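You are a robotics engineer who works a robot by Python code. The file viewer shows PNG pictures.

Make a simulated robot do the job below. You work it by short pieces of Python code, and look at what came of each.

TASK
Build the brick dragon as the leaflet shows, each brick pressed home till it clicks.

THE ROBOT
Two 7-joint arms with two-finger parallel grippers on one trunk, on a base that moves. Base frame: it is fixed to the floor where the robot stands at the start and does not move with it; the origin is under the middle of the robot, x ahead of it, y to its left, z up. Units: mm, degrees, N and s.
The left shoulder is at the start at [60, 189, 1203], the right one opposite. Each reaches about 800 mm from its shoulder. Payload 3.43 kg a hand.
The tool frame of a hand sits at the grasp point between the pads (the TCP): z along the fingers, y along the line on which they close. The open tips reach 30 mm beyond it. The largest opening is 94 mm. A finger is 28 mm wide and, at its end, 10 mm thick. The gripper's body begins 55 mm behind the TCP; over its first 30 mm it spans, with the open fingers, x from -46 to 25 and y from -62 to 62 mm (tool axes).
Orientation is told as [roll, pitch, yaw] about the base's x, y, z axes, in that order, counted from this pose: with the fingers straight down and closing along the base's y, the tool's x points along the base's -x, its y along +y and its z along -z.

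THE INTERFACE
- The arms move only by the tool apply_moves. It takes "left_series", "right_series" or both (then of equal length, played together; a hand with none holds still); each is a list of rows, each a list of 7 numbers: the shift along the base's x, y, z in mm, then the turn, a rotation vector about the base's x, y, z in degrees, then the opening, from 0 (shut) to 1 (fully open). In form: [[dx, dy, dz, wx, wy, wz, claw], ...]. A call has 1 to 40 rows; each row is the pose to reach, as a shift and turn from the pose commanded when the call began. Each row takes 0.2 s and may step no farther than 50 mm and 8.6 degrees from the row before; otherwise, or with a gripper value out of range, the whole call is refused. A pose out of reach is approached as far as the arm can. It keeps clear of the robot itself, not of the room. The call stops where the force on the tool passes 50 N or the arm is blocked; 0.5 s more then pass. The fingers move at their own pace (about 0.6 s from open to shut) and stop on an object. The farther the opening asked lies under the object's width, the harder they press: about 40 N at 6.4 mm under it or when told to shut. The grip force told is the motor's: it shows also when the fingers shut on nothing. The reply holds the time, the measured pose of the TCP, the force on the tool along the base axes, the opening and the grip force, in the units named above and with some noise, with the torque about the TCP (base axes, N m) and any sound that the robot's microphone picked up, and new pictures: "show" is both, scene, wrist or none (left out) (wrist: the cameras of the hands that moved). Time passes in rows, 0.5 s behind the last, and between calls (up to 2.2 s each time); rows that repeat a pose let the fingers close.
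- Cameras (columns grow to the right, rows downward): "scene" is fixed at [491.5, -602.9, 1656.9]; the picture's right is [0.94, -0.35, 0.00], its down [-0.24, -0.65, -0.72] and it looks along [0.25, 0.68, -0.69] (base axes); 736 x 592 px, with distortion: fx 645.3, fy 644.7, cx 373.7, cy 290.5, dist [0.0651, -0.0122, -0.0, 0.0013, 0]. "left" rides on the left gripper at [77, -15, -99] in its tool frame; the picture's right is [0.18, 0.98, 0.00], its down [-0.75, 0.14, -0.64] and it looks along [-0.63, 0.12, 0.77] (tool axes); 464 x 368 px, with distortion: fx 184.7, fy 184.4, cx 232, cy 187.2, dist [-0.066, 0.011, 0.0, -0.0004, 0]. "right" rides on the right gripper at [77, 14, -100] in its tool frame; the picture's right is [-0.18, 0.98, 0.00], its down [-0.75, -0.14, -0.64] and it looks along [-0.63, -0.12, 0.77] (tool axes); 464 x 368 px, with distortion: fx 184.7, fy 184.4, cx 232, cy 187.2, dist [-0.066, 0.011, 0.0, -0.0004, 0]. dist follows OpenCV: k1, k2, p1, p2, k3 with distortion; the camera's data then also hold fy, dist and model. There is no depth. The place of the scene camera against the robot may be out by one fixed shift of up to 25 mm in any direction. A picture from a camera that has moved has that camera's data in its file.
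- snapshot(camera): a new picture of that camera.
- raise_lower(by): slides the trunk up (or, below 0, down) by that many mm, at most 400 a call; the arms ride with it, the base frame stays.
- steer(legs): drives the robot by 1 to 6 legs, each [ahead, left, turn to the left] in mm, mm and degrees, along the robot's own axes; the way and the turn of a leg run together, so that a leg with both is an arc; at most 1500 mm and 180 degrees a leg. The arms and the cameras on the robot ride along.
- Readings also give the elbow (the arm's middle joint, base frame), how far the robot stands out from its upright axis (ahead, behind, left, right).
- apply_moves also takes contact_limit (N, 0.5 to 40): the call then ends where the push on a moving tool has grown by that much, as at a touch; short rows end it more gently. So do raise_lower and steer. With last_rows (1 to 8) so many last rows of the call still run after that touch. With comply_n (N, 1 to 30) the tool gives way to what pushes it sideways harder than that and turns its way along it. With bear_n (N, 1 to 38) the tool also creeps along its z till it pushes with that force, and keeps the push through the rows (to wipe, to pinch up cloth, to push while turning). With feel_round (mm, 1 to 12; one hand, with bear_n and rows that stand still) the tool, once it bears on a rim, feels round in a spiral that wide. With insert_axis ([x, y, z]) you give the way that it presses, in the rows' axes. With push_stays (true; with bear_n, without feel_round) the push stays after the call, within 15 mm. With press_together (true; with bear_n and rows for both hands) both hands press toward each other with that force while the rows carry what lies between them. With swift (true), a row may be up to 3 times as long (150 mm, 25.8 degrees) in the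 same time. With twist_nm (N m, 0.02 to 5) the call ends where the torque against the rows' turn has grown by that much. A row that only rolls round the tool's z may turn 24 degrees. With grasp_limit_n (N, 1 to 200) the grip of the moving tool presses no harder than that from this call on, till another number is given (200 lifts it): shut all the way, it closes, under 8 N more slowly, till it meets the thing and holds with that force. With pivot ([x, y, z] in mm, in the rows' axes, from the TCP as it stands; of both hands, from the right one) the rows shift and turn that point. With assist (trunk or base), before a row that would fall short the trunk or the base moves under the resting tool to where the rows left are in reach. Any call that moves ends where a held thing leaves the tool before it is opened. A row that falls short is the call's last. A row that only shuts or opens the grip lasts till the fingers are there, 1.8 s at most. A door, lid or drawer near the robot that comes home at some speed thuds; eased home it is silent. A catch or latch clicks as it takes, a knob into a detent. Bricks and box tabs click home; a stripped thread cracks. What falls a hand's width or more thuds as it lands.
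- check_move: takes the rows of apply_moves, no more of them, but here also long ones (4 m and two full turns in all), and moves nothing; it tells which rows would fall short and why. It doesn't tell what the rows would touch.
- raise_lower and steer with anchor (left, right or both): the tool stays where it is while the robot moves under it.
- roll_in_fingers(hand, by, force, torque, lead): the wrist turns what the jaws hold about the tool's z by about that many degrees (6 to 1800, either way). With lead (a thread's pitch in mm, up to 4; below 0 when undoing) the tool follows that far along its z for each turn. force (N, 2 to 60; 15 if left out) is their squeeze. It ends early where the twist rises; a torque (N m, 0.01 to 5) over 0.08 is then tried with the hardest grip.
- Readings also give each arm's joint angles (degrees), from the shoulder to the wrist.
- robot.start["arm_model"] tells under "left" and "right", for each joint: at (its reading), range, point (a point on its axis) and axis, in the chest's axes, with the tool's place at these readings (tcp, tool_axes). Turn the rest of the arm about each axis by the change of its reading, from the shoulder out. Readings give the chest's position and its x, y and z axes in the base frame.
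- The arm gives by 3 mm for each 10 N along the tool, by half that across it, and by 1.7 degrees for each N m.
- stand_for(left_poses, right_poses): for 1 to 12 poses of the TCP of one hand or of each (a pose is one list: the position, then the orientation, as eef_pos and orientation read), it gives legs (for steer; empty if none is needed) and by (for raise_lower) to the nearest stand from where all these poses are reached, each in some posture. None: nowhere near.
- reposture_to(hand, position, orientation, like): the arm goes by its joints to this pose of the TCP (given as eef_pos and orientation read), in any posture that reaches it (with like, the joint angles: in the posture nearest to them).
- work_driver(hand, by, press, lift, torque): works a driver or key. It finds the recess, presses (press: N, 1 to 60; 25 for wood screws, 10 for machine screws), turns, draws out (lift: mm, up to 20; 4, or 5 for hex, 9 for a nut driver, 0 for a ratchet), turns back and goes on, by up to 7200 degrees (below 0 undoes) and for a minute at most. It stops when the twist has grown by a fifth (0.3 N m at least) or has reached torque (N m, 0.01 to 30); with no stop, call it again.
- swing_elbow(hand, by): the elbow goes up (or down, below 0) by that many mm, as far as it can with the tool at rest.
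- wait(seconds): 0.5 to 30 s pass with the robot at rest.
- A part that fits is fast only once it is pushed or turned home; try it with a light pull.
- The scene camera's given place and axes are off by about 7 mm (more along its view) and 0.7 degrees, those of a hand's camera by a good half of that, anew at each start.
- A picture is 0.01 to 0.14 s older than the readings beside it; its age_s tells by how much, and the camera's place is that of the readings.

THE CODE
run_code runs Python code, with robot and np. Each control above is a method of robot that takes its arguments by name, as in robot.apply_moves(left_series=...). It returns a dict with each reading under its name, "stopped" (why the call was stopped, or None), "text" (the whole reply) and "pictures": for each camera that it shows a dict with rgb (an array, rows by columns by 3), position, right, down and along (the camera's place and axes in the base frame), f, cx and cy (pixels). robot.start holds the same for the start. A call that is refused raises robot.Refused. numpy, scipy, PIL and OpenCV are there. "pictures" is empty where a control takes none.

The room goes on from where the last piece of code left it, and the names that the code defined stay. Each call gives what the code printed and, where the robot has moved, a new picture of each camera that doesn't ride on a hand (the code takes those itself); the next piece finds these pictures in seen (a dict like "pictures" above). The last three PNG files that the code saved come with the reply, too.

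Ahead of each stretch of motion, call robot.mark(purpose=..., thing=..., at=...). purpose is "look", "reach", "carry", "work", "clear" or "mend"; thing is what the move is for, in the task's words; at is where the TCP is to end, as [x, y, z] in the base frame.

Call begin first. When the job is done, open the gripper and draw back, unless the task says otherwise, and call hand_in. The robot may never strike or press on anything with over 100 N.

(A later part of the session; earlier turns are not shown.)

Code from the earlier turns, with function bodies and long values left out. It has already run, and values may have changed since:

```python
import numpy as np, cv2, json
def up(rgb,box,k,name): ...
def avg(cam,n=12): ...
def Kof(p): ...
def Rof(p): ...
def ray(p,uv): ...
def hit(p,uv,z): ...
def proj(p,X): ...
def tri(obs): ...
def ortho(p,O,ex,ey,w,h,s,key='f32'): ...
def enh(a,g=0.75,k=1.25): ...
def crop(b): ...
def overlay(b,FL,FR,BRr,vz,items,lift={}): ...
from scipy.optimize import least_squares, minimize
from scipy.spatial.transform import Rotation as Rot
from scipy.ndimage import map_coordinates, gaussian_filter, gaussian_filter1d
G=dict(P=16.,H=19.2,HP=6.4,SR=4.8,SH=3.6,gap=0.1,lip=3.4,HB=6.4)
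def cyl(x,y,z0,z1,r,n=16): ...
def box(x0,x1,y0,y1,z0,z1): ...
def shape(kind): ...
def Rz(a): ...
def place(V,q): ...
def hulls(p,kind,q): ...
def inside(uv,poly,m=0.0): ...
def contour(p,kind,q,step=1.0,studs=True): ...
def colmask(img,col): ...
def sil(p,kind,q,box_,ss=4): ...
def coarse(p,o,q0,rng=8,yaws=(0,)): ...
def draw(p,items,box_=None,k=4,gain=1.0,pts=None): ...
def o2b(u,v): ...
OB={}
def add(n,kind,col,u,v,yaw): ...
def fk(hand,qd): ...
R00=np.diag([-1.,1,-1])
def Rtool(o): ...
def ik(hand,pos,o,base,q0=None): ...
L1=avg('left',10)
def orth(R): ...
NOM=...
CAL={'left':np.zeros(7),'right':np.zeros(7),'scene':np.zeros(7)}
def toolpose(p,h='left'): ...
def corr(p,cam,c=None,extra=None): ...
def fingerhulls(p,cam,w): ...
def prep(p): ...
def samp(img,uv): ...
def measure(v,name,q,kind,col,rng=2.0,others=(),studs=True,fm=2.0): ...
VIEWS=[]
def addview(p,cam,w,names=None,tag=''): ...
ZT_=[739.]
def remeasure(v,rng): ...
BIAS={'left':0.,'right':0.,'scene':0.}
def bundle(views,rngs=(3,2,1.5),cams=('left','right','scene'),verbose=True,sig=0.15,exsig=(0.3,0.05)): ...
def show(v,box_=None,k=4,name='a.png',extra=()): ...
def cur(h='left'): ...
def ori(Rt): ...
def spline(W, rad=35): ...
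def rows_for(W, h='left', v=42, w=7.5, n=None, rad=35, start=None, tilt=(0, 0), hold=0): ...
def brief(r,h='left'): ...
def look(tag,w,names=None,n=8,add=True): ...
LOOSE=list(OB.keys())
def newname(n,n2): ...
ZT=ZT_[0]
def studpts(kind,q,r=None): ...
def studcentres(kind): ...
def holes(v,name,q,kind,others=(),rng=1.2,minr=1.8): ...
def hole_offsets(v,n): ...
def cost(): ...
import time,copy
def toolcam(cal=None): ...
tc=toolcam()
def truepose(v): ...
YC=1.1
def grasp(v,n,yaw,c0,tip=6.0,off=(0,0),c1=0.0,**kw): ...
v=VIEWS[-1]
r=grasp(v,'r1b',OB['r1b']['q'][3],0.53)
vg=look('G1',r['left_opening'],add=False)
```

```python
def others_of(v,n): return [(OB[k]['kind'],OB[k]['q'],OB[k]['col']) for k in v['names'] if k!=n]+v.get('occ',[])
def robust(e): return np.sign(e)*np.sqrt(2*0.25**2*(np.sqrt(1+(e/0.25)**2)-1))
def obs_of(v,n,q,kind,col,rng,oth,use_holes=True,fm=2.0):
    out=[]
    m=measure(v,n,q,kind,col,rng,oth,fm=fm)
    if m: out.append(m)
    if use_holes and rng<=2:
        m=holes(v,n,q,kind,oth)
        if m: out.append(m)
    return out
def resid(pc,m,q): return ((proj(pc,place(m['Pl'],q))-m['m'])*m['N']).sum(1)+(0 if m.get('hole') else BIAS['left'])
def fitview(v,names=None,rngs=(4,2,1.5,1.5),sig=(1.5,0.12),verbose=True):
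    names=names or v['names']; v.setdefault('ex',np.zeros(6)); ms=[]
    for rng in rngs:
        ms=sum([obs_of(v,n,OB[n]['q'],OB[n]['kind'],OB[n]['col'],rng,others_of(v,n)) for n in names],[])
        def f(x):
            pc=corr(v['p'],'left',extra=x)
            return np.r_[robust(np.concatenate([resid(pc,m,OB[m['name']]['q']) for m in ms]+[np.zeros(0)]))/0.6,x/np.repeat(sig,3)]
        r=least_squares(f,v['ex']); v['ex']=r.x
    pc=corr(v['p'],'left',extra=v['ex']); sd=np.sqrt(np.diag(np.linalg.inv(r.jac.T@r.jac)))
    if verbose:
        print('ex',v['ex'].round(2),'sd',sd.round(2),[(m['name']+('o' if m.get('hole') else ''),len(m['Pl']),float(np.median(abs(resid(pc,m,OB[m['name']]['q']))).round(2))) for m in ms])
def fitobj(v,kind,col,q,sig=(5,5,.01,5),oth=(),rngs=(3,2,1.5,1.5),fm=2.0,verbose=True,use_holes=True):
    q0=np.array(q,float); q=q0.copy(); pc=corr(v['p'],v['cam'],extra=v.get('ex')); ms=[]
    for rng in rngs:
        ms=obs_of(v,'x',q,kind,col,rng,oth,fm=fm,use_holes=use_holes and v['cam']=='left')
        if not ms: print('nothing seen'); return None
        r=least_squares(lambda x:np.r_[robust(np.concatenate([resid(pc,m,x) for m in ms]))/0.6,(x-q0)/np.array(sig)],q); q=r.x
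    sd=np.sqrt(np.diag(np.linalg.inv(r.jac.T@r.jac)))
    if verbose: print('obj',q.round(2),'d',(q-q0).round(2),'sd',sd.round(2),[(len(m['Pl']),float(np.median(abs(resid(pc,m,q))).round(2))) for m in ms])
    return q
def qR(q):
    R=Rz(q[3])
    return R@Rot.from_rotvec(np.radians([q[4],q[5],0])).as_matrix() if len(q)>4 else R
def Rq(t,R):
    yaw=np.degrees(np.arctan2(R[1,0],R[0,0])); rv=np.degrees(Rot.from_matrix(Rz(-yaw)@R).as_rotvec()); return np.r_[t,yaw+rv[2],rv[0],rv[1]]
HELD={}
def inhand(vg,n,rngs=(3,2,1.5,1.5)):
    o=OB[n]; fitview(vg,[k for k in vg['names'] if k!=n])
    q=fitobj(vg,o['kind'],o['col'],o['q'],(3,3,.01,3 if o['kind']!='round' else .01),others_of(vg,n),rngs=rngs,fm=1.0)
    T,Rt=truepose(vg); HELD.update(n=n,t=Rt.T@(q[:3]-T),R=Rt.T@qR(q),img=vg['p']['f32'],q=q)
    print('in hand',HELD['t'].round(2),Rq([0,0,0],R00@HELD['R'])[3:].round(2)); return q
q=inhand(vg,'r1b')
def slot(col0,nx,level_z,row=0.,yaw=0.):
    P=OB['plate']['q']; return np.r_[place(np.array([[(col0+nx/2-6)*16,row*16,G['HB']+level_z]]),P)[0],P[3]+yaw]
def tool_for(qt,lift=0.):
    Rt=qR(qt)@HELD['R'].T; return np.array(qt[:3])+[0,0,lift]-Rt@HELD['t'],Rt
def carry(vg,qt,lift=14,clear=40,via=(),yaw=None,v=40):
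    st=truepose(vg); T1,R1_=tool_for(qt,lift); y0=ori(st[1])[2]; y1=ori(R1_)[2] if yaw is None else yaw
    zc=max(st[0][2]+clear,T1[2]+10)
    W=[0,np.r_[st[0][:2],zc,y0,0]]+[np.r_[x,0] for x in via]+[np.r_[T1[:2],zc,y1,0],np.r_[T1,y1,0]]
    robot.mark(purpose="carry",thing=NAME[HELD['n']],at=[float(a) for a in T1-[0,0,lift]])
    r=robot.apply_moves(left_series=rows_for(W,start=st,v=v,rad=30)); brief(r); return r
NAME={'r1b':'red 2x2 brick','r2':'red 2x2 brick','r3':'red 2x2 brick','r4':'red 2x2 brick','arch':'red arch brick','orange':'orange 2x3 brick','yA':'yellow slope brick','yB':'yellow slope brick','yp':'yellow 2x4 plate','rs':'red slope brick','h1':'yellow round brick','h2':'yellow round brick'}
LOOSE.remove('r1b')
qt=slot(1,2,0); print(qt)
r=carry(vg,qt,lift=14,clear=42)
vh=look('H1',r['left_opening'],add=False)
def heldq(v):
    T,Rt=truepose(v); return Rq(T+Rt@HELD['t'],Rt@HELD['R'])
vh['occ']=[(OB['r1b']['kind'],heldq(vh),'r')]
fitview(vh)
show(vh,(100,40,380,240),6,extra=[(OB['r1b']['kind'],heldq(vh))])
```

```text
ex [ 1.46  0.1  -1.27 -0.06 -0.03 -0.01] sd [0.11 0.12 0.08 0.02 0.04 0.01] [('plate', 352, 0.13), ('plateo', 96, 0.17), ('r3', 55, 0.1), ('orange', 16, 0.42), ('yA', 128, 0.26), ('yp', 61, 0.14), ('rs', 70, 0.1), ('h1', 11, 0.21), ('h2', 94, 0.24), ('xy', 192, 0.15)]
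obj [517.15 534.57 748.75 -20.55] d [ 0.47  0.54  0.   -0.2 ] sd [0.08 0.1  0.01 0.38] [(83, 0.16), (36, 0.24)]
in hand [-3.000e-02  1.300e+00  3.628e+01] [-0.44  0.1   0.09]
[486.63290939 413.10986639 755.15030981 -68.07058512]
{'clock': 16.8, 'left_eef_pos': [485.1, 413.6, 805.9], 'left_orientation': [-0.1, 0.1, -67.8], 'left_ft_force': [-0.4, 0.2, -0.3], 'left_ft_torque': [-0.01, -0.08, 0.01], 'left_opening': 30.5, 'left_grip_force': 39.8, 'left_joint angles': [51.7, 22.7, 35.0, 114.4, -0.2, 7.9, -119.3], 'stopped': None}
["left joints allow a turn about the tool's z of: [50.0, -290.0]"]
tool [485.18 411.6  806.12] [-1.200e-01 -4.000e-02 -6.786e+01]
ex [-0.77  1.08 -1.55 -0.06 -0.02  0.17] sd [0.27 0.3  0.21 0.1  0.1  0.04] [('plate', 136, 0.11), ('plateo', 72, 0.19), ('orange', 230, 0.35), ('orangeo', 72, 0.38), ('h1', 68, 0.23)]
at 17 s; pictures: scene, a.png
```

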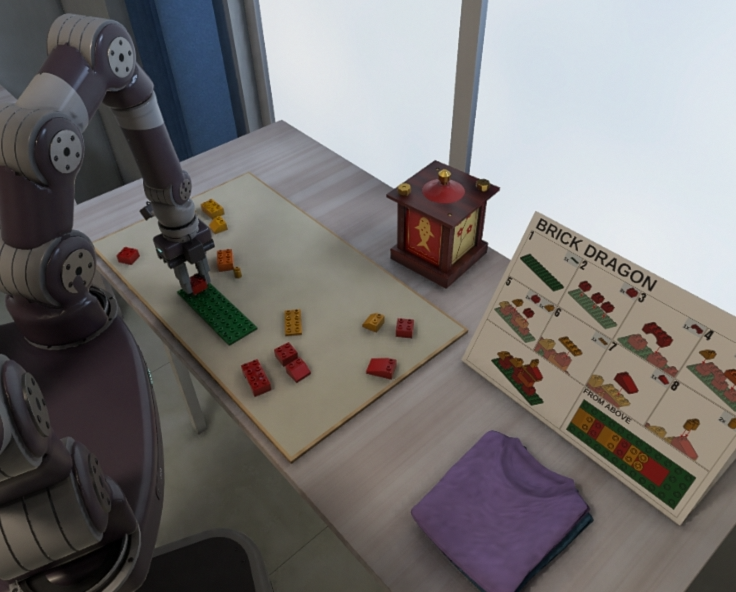

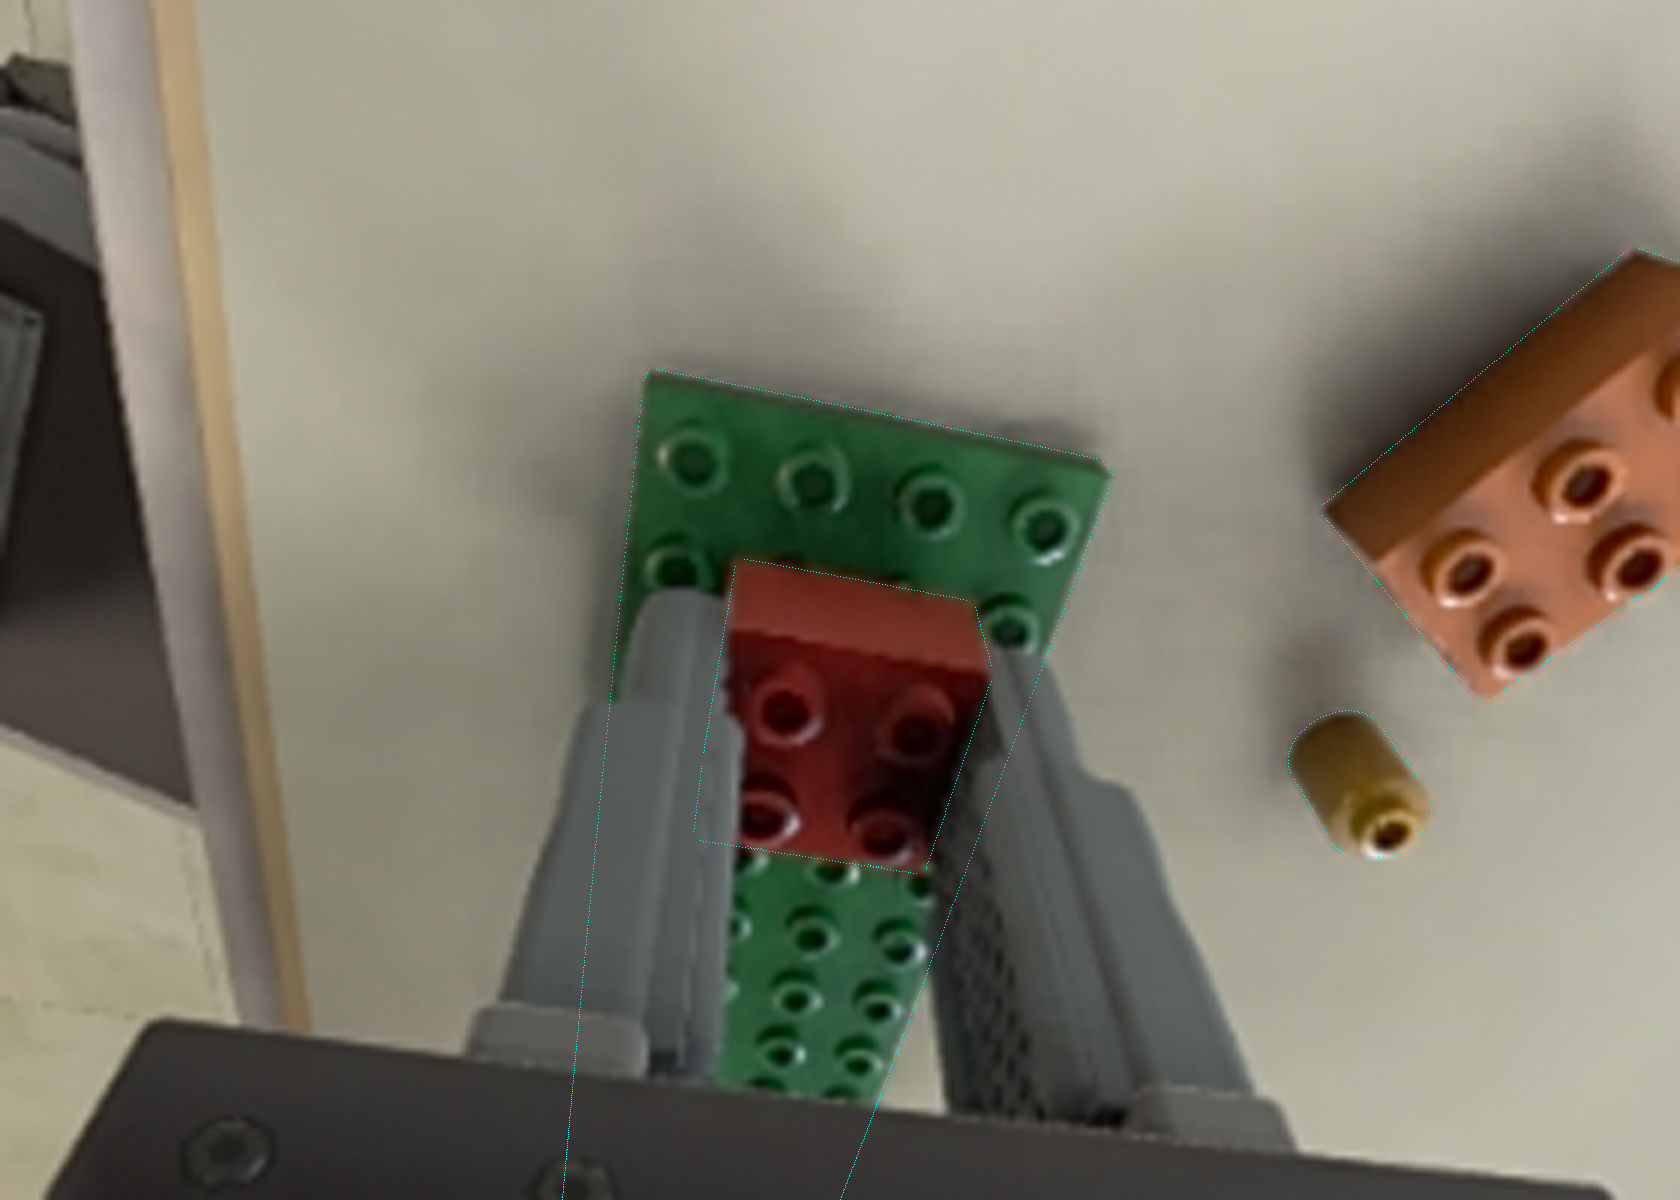

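```python
vg['names']=[k for k in vg['names'] if k!='r1b']; vg['occ']=[(OB['r1b']['kind'],HELD['q'],'r')]
VIEWS+= [vg,vh]
bundle(VIEWS,rngs=(1.5,1.5),exsig=(1.0,0.1),verbose=False); print(ZT_,CAL['left'].round(2),BIAS,OB['plate']['q'].round(2))
vg['occ']=[]; q=inhand(vg,'r1b'); vg['occ']=[(OB['r1b']['kind'],HELD['q'],'r')]
vh['occ']=[(OB['r1b']['kind'],heldq(vh),'r')]
fitview(vh,rngs=(1.5,1.5)); print('all',heldq(vh).round(2))
fitview(vh,['plate'],rngs=(1.5,1.5)); print('plate only',heldq(vh).round(2))
q2=fitobj(vh,OB['r1b']['kind'],'r',heldq(vh),(3,3,.05,1,.01,.01),fm=1.0)
qt=slot(1,2,0); print(qt.round(2))
```

```text
[np.float64(748.8148994840113)] [-4.45  0.31 -0.05  0.22 -0.07 -0.01  0.03] {'left': np.float64(-0.22392671606880996), 'right': np.float64(-0.298897971419223), 'scene': np.float64(-0.20500399973875655)} [509.98 353.11 748.81 -68.02]
ex [ 1.37  0.04 -0.85 -0.04 -0.02 -0.01] sd [0.11 0.11 0.08 0.02 0.04 0.01] [('plate', 352, 0.13), ('plateo', 96, 0.15), ('r3', 55, 0.11), ('orange', 18, 0.25), ('yA', 128, 0.25), ('yp', 61, 0.13), ('rs', 70, 0.11), ('h1', 12, 0.24), ('h2', 93, 0.24), ('xy', 194, 0.16)]
obj [516.47 534.07 748.82 -20.48] d [ 0.46  0.53  0.   -0.17] sd [0.08 0.1  0.01 0.38] [(85, 0.16), (36, 0.28)]
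in hand [ 0.33  0.65 36.61] [-0.37  0.08  0.07]
ex [-0.6   0.26 -1.1  -0.04 -0.03  0.16] sd [0.27 0.3  0.21 0.1  0.1  0.04] [('plate', 140, 0.1), ('plateo', 60, 0.21), ('orange', 229, 0.35), ('orangeo', 72, 0.39), ('h1', 68, 0.24)]
all [ 4.8523e+02  4.1239e+02  7.6846e+02 -6.8070e+01 -3.0000e-02 -1.0000e-02]
ex [-0.45  0.21 -1.06  0.01  0.    0.07] sd [0.32 0.33 0.35 0.11 0.11 0.08] [('plate', 140, 0.1), ('plateo', 60, 0.23)]
plate only [ 4.8522e+02  4.1237e+02  7.6844e+02 -6.8170e+01 -4.0000e-02  4.0000e-02]
obj [ 4.8523e+02  4.1252e+02  7.6845e+02 -6.7710e+01 -4.0000e-02  4.0000e-02] d [ 0.01  0.15  0.01  0.46 -0.    0.  ] sd [0.12 0.08 0.05 0.4  0.01 0.01] [(85, 0.38), (36, 0.28)]
[486.02 412.45 755.21 -68.02]
at 17 s; pictures: none, as the robot has not moved
```

```python
np.set_printoptions(suppress=True,precision=2,linewidth=160)
def lower_rows(d,dyaw,depth,step=2.0,first=3.0):
    zs=[-first]+list(np.arange(-first-step,-depth-1e-6,-step))
    return [[float(d[0]),float(d[1]),float(z),0,0,float(dyaw),0] for z in [zs[0]]+zs]
robot.mark(purpose="work",thing="press the red 2x2 brick home",at=[float(a) for a in tool_for(qt)[0]])
z0=r['left_eef_pos'][2]
r=robot.apply_moves(left_series=lower_rows([0.8,0.0],-0.05,17),contact_limit=5); brief(r); print('sunk',z0-r['left_eef_pos'][2])
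def check(tag,w,n,names=('plate',),box_=(140,70,340,220),k=8,sig=(3,3,.05,1,.01,.01)):
    v=look(tag,w,add=False); o=OB[n]; v['occ']=[(o['kind'],heldq(v),o['col'])]
    fitview(v,list(names)); v['occ']=[(o['kind'],heldq(v),o['col'])]
    q1=heldq(v); q2=fitobj(v,o['kind'],o['col'],q1,sig,fm=1.0)
    print('held as gripped',q1); show(v,box_,k,extra=[(o['kind'],q1)]); return v,q1,q2
vc,q1,q2=check('C1',r['left_opening'],'r1b'); print(qt)
```

```text
{'clock': 19.0, 'left_eef_pos': [485.6, 411.7, 794.9], 'left_orientation': [0.0, 0.1, -67.7], 'left_ft_force': [-0.4, -0.1, 0.3], 'left_ft_torque': [0.01, -0.02, 0.01], 'left_opening': 30.5, 'left_grip_force': 40.1, 'left_joint angles': [51.5, 24.6, 35.8, 113.1, -0.4, 6.5, -118.7], 'stopped': "stopped in row 9 (left hand): the force on the tool changed by as much as was asked; the commanded pose now lies on the row's line, as far along as the tool got"}
["left joints allow a turn about the tool's z of: [50.0, -290.0]", "stopped in row 9 (left hand): the force on the tool changed by as much as was asked; the commanded pose now lies on the row's line, as far along as the tool got"]
sunk 11.0
tool [485.36 412.2  794.73] [ -0.14   0.03 -67.73]
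ex [ 0.43 -0.63 -0.42  0.01 -0.03  0.  ] sd [0.3  0.3  0.32 0.11 0.11 0.08] [('plate', 137, 0.09), ('plateo', 60, 0.33)]
obj [486.47 411.95 757.71 -67.94  -0.03   0.1 ] d [ 0.22 -0.17  0.    0.16 -0.   -0.  ] sd [0.12 0.11 0.05 0.52 0.01 0.01] [(43, 0.45), (36, 0.19)]
held as gripped [486.24 412.12 757.7  -68.09  -0.03   0.1 ]
[486.02 412.45 755.21 -68.02]
at 19 s; pictures: scene, a.png
```

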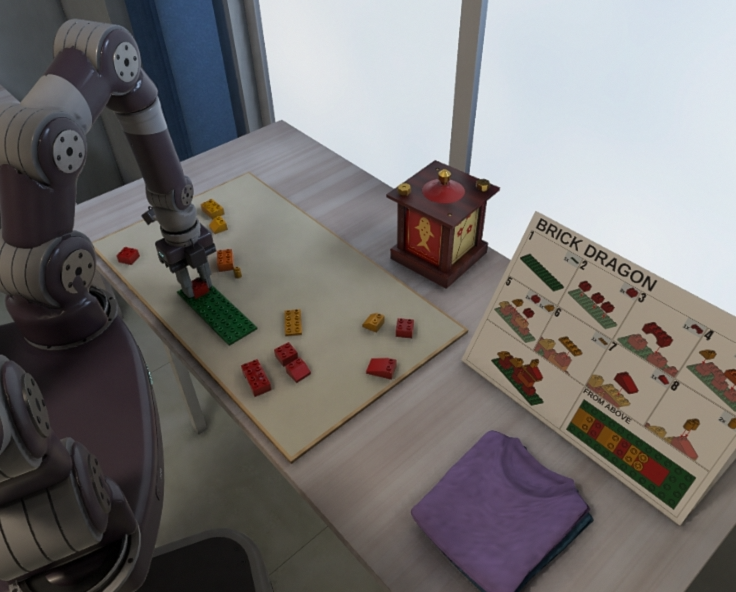

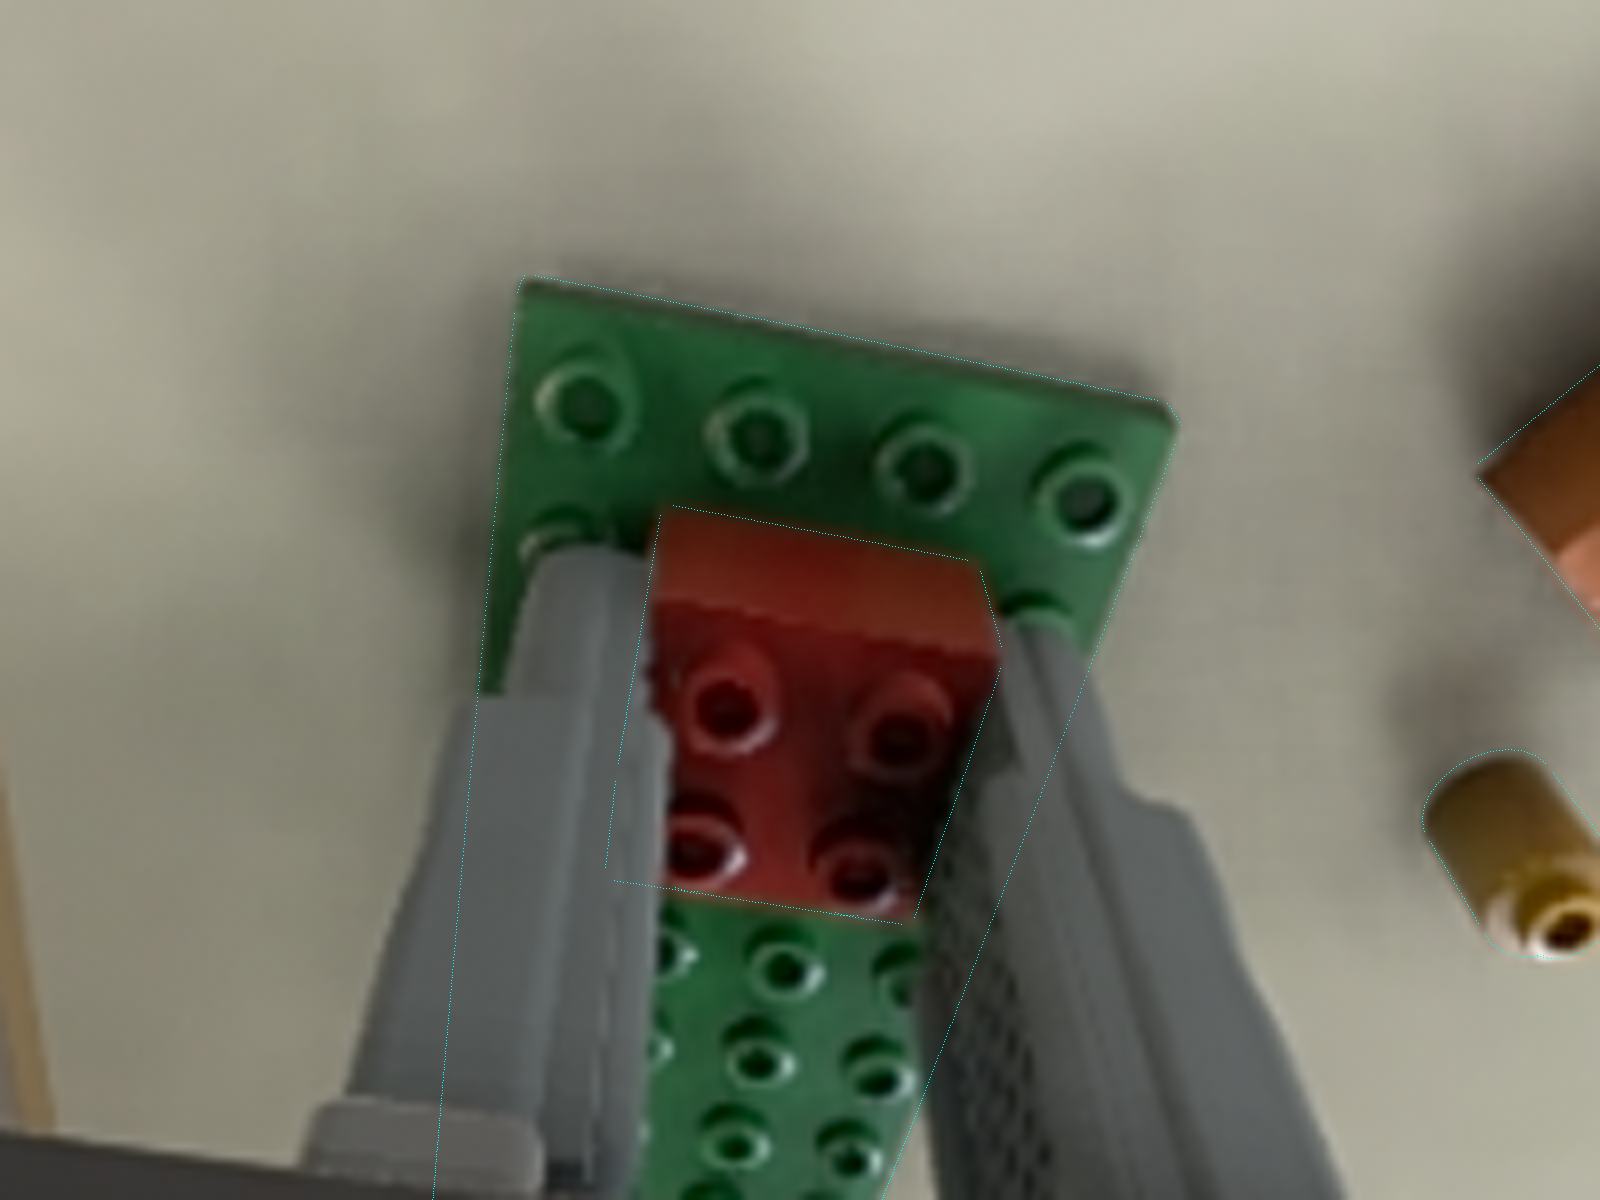

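```python
z0=r['left_eef_pos'][2]
r=robot.apply_moves(left_series=[[0,0,-z,0,0,0,0] for z in np.arange(1.5,12.1,1.5)]+[[0,0,-12,0,0,0,0]],contact_limit=30); brief(r); print('sunk',z0-r['left_eef_pos'][2])
vc,q1,q2=check('C1',r['left_opening'],'r1b'); print(qt)
```

```text
{'clock': 21.0, 'left_eef_pos': [485.6, 412.3, 792.5], 'left_orientation': [0.0, 0.2, -67.8], 'left_ft_force': [-1.8, 0.1, 23.7], 'left_ft_torque': [-0.15, 0.13, -0.01], 'left_opening': 30.4, 'left_grip_force': 40.8, 'left_joint angles': [51.5, 25.5, 35.9, 112.3, -0.4, 6.4, -118.8], 'stopped': None}
["left joints allow a turn about the tool's z of: [210.0, -360.0]", 'heard: click']
sunk 2.3999999999999773
tool [485.04 412.26 790.76] [ -0.01   0.03 -67.75]
ex [ 0.7  -0.75  0.57  0.02 -0.02  0.03] sd [0.29 0.3  0.31 0.11 0.11 0.08] [('plate', 134, 0.11), ('plateo', 60, 0.19)]
obj [486.38 412.06 754.71 -67.62   0.1    0.11] d [ 0.1  -0.08  0.01  0.47 -0.   -0.  ] sd [0.13 0.11 0.05 0.53 0.01 0.01] [(56, 0.56), (36, 0.24)]
held as gripped [486.28 412.14 754.71 -68.1    0.1    0.11]
[486.02 412.45 755.21 -68.02]
at 21 s; pictures: scene, a.png
```

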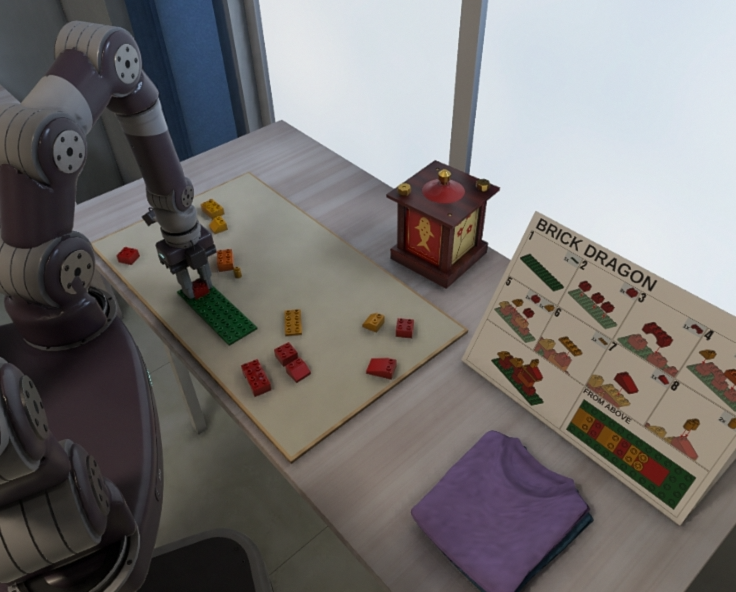

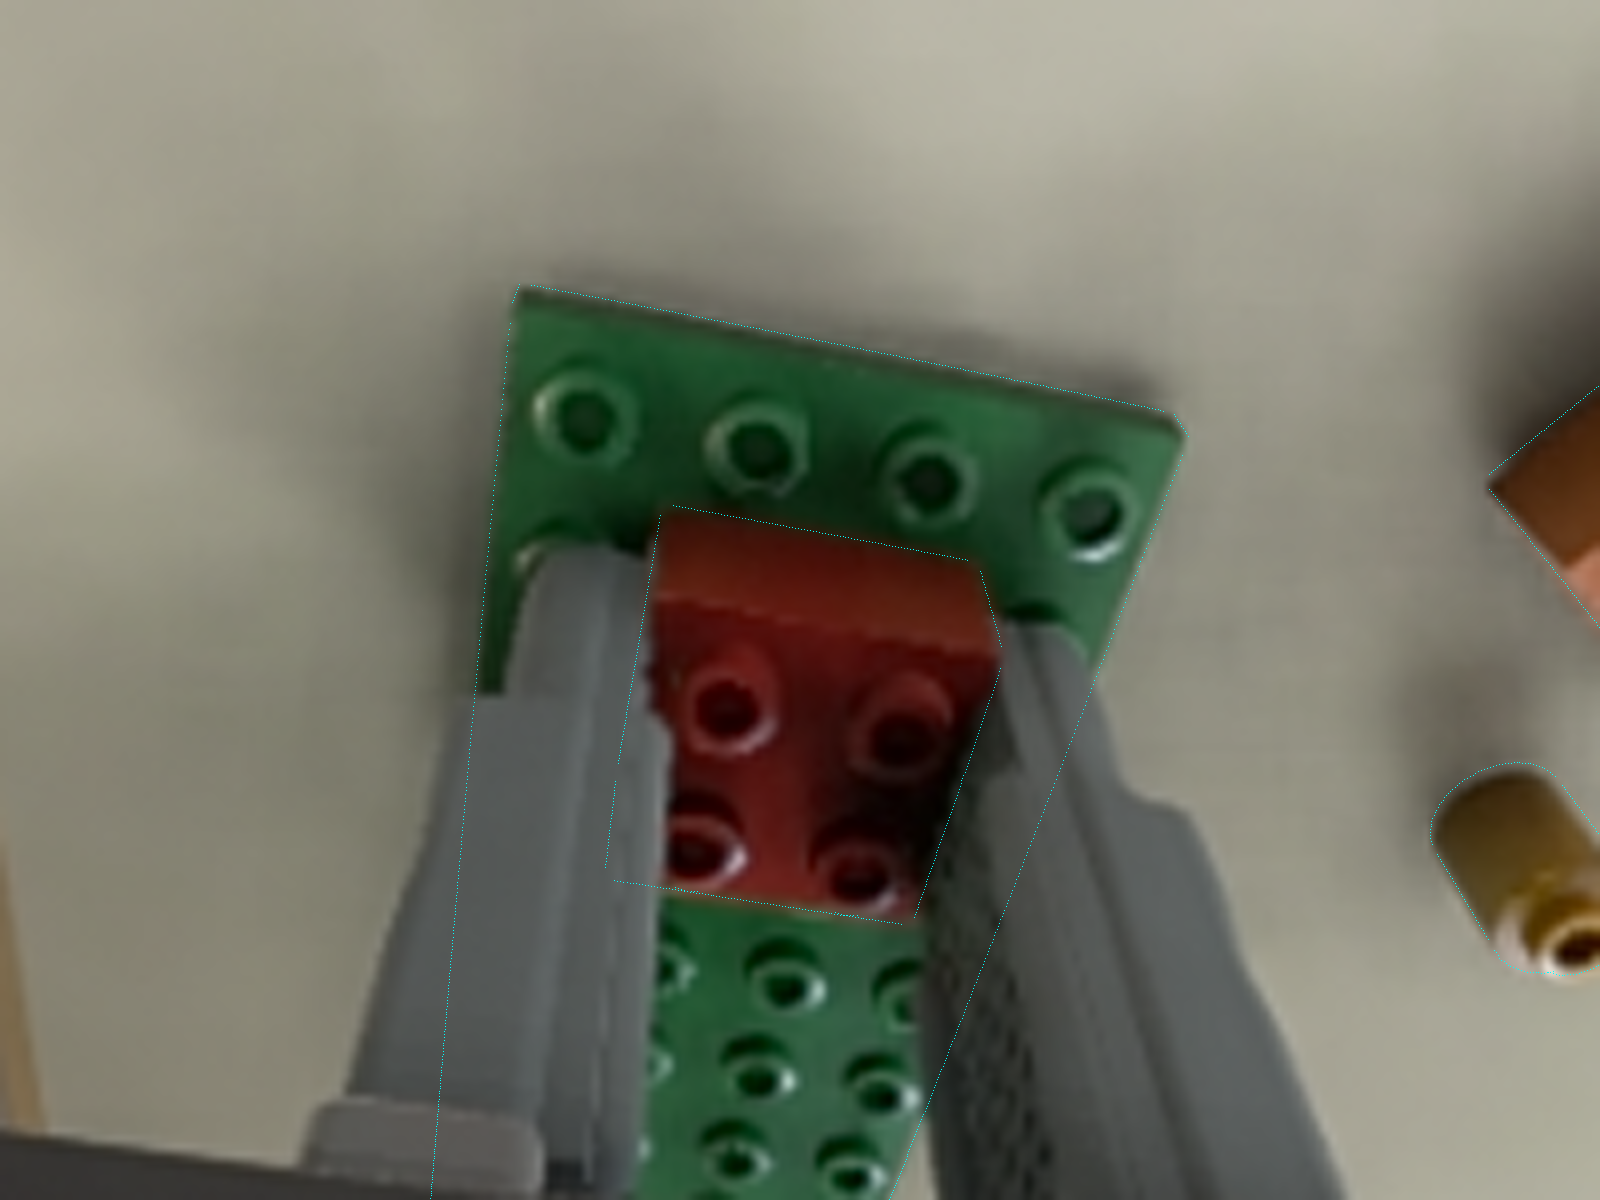

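```python
BUILT={}
def placed(n,col0,nx,lz,row=0.,yaw=0.):
    BUILT[n]=(col0,nx,lz,row,yaw); OB[n+'P']=dict(kind=OB[n]['kind'],col=OB[n]['col'],q=slot(col0,nx,lz,row,yaw),dz=G['HB']+lz); LOOSE.append(n+'P')
def sync():
    for n,b in BUILT.items(): OB[n+'P']['q']=slot(*b)
def hover_of(n,yaw,tip=6.0,off=(0,0),up_=30):
    ctr=place(np.array([[off[0],off[1],0.]]),OB[n]['q'])[0]; return ctr+[0,0,30+tip+up_]-Rtool([0,0,yaw])@np.array([0,YC,0])
def release_go(vc,defl,n,yaw,c_open,c_next,zc,tip=6.0,off=(0,0),via=(),up_=30):
    T,Rt=truepose(vc); y0=ori(Rt)[2]; H_=hover_of(n,yaw,tip,off,up_)
    robot.mark(purpose="clear",thing=NAME[HELD['n']],at=[float(T[0]),float(T[1]),float(zc)])
    robot.apply_moves(left_series=[[0,0,defl-0.5,0,0,0,0],[0,0,defl-0.5,0,0,0,c_open]]) if False else None
    W=[c_open,np.r_[T[:2],zc,y0,c_open]]+[np.r_[x,c_next] for x in via]+[np.r_[H_[:2],max(zc,H_[2]+8),yaw,c_next],np.r_[H_,yaw,c_next]]
    rows=rows_for(W,start=(T,Rt),v=42,rad=25)
    rows=[[0,0,defl-0.5,0,0,0,0],[0,0,defl-0.5,0,0,0,c_open]]+[[a[0],a[1],a[2]+defl]+a[3:] for a in rows]
    k=3
    while rows[k-1][2]-defl<min(18,zc-T[2]-8): k+=1
    robot.mark(purpose="reach",thing=NAME[n],at=[float(a) for a in H_-[0,0,up_]])
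    r=robot.apply_moves(left_series=rows); brief(r); return r
YC=0.7
placed('r1b',1,2,0)
def scenecheck(names=None):
    p=avg('scene',4); v=dict(p=p,cam='scene',w=0,names=list(LOOSE),tag='s'); out=[]
    for n in names or LOOSE:
        o=OB[n]; m=measure(v,n,o['q'],o['kind'],o['col'],2.0,others_of(v,n))
        out.append((n,None if m is None else (len(m['Pl']),float(np.median(abs(resid(corr(p,'scene'),m,o['q']))).round(2)))))
    print(out); return v
scenecheck()
r=release_go(vc,9.3,'r2',OB['r2']['q'][3]-90,0.53,0.53,zc=ZT+6.4+23+30+14)
def prelook(n,r,tag):
    v=look(tag,r['left_opening'],add=False); fitview(v,[k for k in v['names'] if k!=n]); o=OB[n]
    q=fitobj(v,o['kind'],o['col'],o['q'],(4,4,.01,4 if o['kind']!='round' else .01),others_of(v,n),rngs=(4,2,1.5,1.5))
    if q is not None: OB[n]['q']=q
    show(v,(0,0,464,260),4); return v
v=prelook('r2',r,'L4')
```

```text
[('plate', (174, 0.16)), ('r2', (67, 0.17)), ('r3', (51, 0.13)), ('r4', (68, 0.13)), ('arch', (130, 0.14)), ('orange', (61, 0.19)), ('yA', (36, 0.32)), ('yB', (55, 0.38)), ('yp', (84, 0.17)), ('rs', (78, 0.2)), ('h1', (27, 0.13)), ('h2', None), ('xy', (52, 0.16)), ('xr', (48, 0.14)), ('r1bP', (43, 0.37))]
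{'clock': 23.6, 'left_eef_pos': [361.2, 577.1, 814.9], 'left_orientation': [0.0, 0.0, -39.0], 'left_ft_force': [-0.7, -1.1, -0.7], 'left_ft_torque': [0.02, 0.01, 0.0], 'left_opening': 49.1, 'left_grip_force': 0.0, 'left_joint angles': [81.9, 34.8, 25.6, 94.7, -0.2, 24.9, -120.5], 'stopped': None}
["left joints allow a turn about the tool's z of: [50.0, -290.0]"]
tool [361.74 576.57 815.51] [  0.07   0.15 -38.83]
ex [-0.68 -0.26 -0.34 -0.02  0.    0.03] sd [1.13 0.68 0.93 0.12 0.11 0.11] [('h2', 43, 0.18), ('xy', 26, 0.12)]
obj [362.97 575.75 748.82  51.24] d [-0.64 -0.01  0.   -0.17] sd [0.07 0.06 0.01 0.3 ] [(133, 0.08), (48, 0.18)]
at 24 s; pictures: scene, a.png
```

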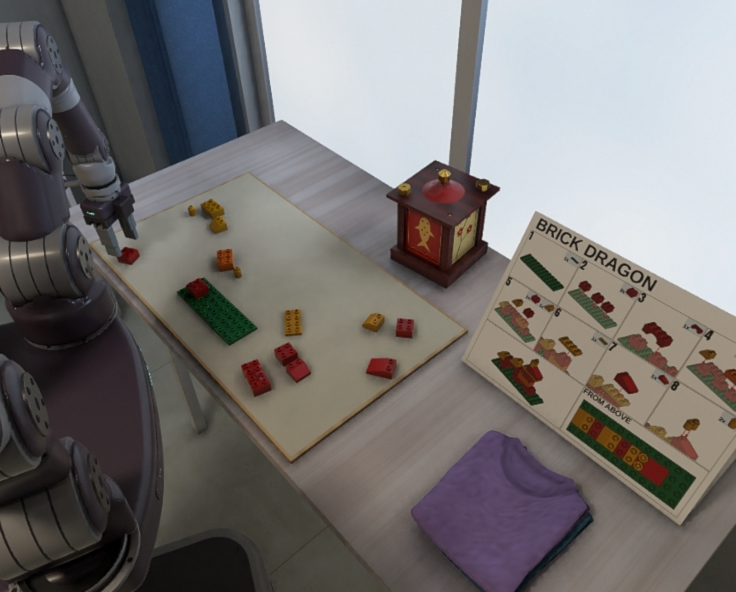

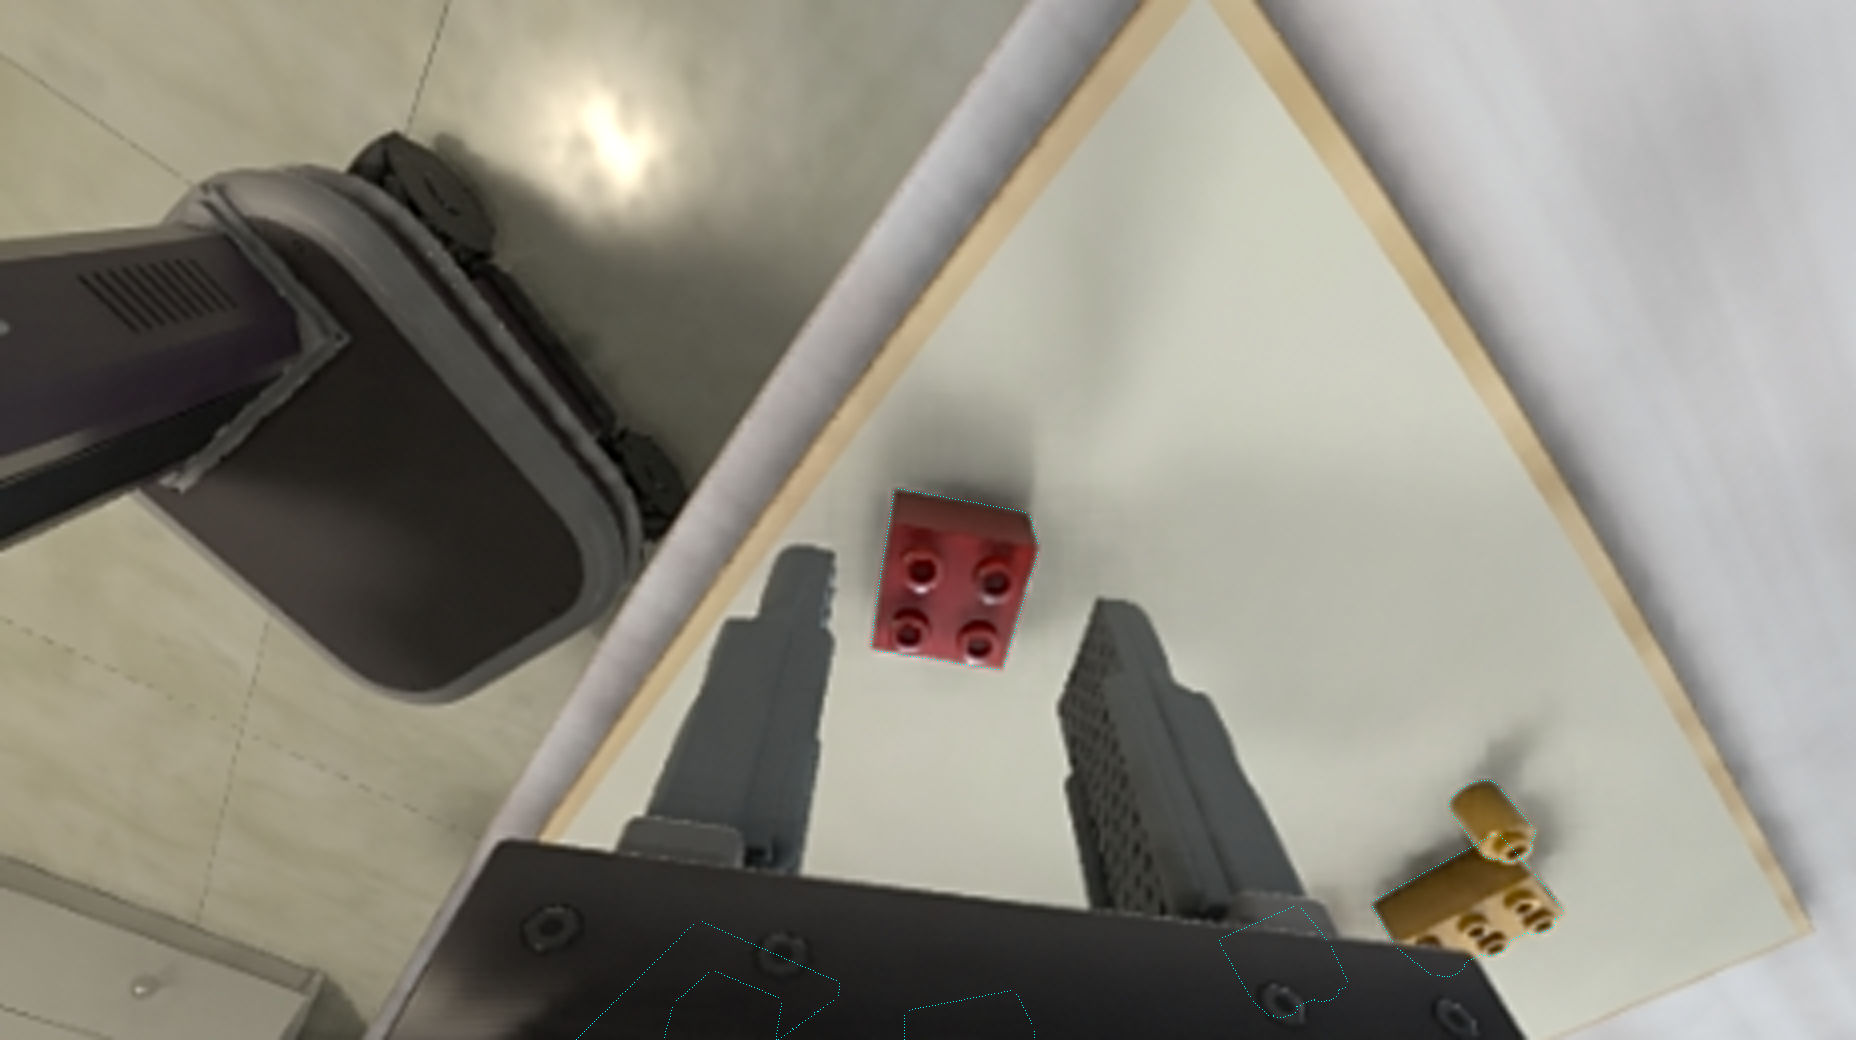

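```python
def fitview(v,names=None,rngs=(4,2,1.5,1.5),sig=(1.5,0.12),verbose=True,expect=None,esig=0.4):
    names=names or v['names']; v.setdefault('ex',np.zeros(6)); ms=[]
    if expect is not None: v['ex'][:3]+=expect-truepose(v)[0]
    T0,Rt0=toolpose(v['p'])
    for rng in rngs:
        ms=sum([obs_of(v,n,OB[n]['q'],OB[n]['kind'],OB[n]['col'],rng,others_of(v,n)) for n in names],[])
        def f(x):
            pc=corr(v['p'],'left',extra=x); e=[robust(np.concatenate([resid(pc,m,OB[m['name']]['q']) for m in ms]+[np.zeros(0)]))/0.6,x/np.repeat(sig,3)]
            if expect is not None: e.append((truepose(dict(p=v['p'],ex=x))[0]-expect)/esig)
            return np.concatenate(e)
        r=least_squares(f,v['ex']); v['ex']=r.x
    pc=corr(v['p'],'left',extra=v['ex']); sd=np.sqrt(np.diag(np.linalg.inv(r.jac.T@r.jac)))
    if verbose:
        print('ex',v['ex'].round(2),'sd',sd.round(2),[(m['name']+('o' if m.get('hole') else ''),len(m['Pl']),float(np.median(abs(resid(pc,m,OB[m['name']]['q']))).round(2))) for m in ms])
def prelook(n,r,tag):
    v=look(tag,r['left_opening'],add=False); fitview(v,[k for k in v['names'] if k!=n]); o=OB[n]
    q=fitobj(v,o['kind'],o['col'],o['q'],(4,4,.01,4 if o['kind']!='round' else .01),others_of(v,n),rngs=(4,2,1.5,1.5))
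    v['ok']=q is not None and np.linalg.norm(q[:2]-o['q'][:2])<3
    if v['ok']:
        OB[n]['q'][3]=q[3]; fitview(v,rngs=(2,1.5),verbose=False)
        OB[n]['q']=fitobj(v,o['kind'],o['col'],o['q'],(1,1,.01,2 if o['kind']!='round' else .01),others_of(v,n),rngs=(1.5,1.5))
    show(v,(0,0,464,260),4); return v
def grasp(v,n,yaw,c0,tip=6.0,off=(0,0),c1=0.0,**kw):
    st=truepose(v); tgt=hover_of(n,yaw,tip,off,0); print('shift',(tgt-st[0]).round(1),'yaw',round(yaw-ori(st[1])[2],2))
    rows=rows_for([c0,np.r_[tgt[:2],tgt[2]+16,yaw,c0],np.r_[tgt,yaw,c0]],v=14,rad=8,start=st)
    rows+=[rows[-1],rows[-1][:6]+[c1],rows[-1][:6]+[c1]]
    r=robot.apply_moves(left_series=rows,**kw); brief(r)
    vg=look('G'+n,r['left_opening'],add=False); o=OB[n]
    fitview(vg,[k for k in vg['names'] if k!=n],expect=tgt); print('tool vs aim',truepose(vg)[0]-tgt)
    q=fitobj(vg,o['kind'],o['col'],o['q'],(3,3,.01,1 if o['kind']!='round' else .01),others_of(vg,n),fm=1.0)
    T,Rt=truepose(vg); HELD.update(n=n,t=Rt.T@(q[:3]-T),R=Rt.T@qR(q),img=vg['p']['f32'],q=q)
    print('in hand',HELD['t'].round(2),Rq([0,0,0],R00@HELD['R'])[3:].round(2))
    LOOSE.remove(n); vg['names']=list(LOOSE)
    show(vg,(140,70,340,220),8,extra=[(o['kind'],q)]); return r,vg
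fitview(v,rngs=(2,1.5))
r,vg=grasp(v,'r2',OB['r2']['q'][3]-90,0.53)
```

```text
ex [-0.69 -0.3  -0.52 -0.01 -0.02  0.04] sd [0.21 0.33 0.37 0.1  0.08 0.05] [('r2', 132, 0.08), ('r2o', 48, 0.15), ('h2', 42, 0.17), ('xy', 25, 0.11)]
shift [  1.4  -1.1 -30.2] yaw 0.03
{'clock': 25.4, 'left_eef_pos': [364.6, 575.8, 785.4], 'left_orientation': [0.0, 0.1, -39.0], 'left_ft_force': [0.2, -0.7, -0.1], 'left_ft_torque': [0.04, 0.0, -0.02], 'left_opening': 30.4, 'left_grip_force': 40.0, 'left_joint angles': [81.5, 38.7, 27.0, 92.6, -0.4, 21.5, -120.0], 'stopped': None}
["left joints allow a turn about the tool's z of: [50.0, -290.0]"]
tool [363.61 575.11 786.12] [  0.05   0.15 -39.02]
ex [-1.07  0.18 -0.98  0.06 -0.05  0.05] sd [0.42 0.43 0.37 0.11 0.1  0.09] [('h2', 38, 0.12)]
tool vs aim [0.13 0.26 0.34]
obj [363.41 575.71 748.82  50.52] d [ 0.44 -0.04  0.   -0.72] sd [0.09 0.09 0.01 0.37] [(82, 0.18), (36, 0.24)]
in hand [-0.53  0.58 36.34] [89.49 -0.15  0.13]
at 25 s; pictures: scene, a.png
```

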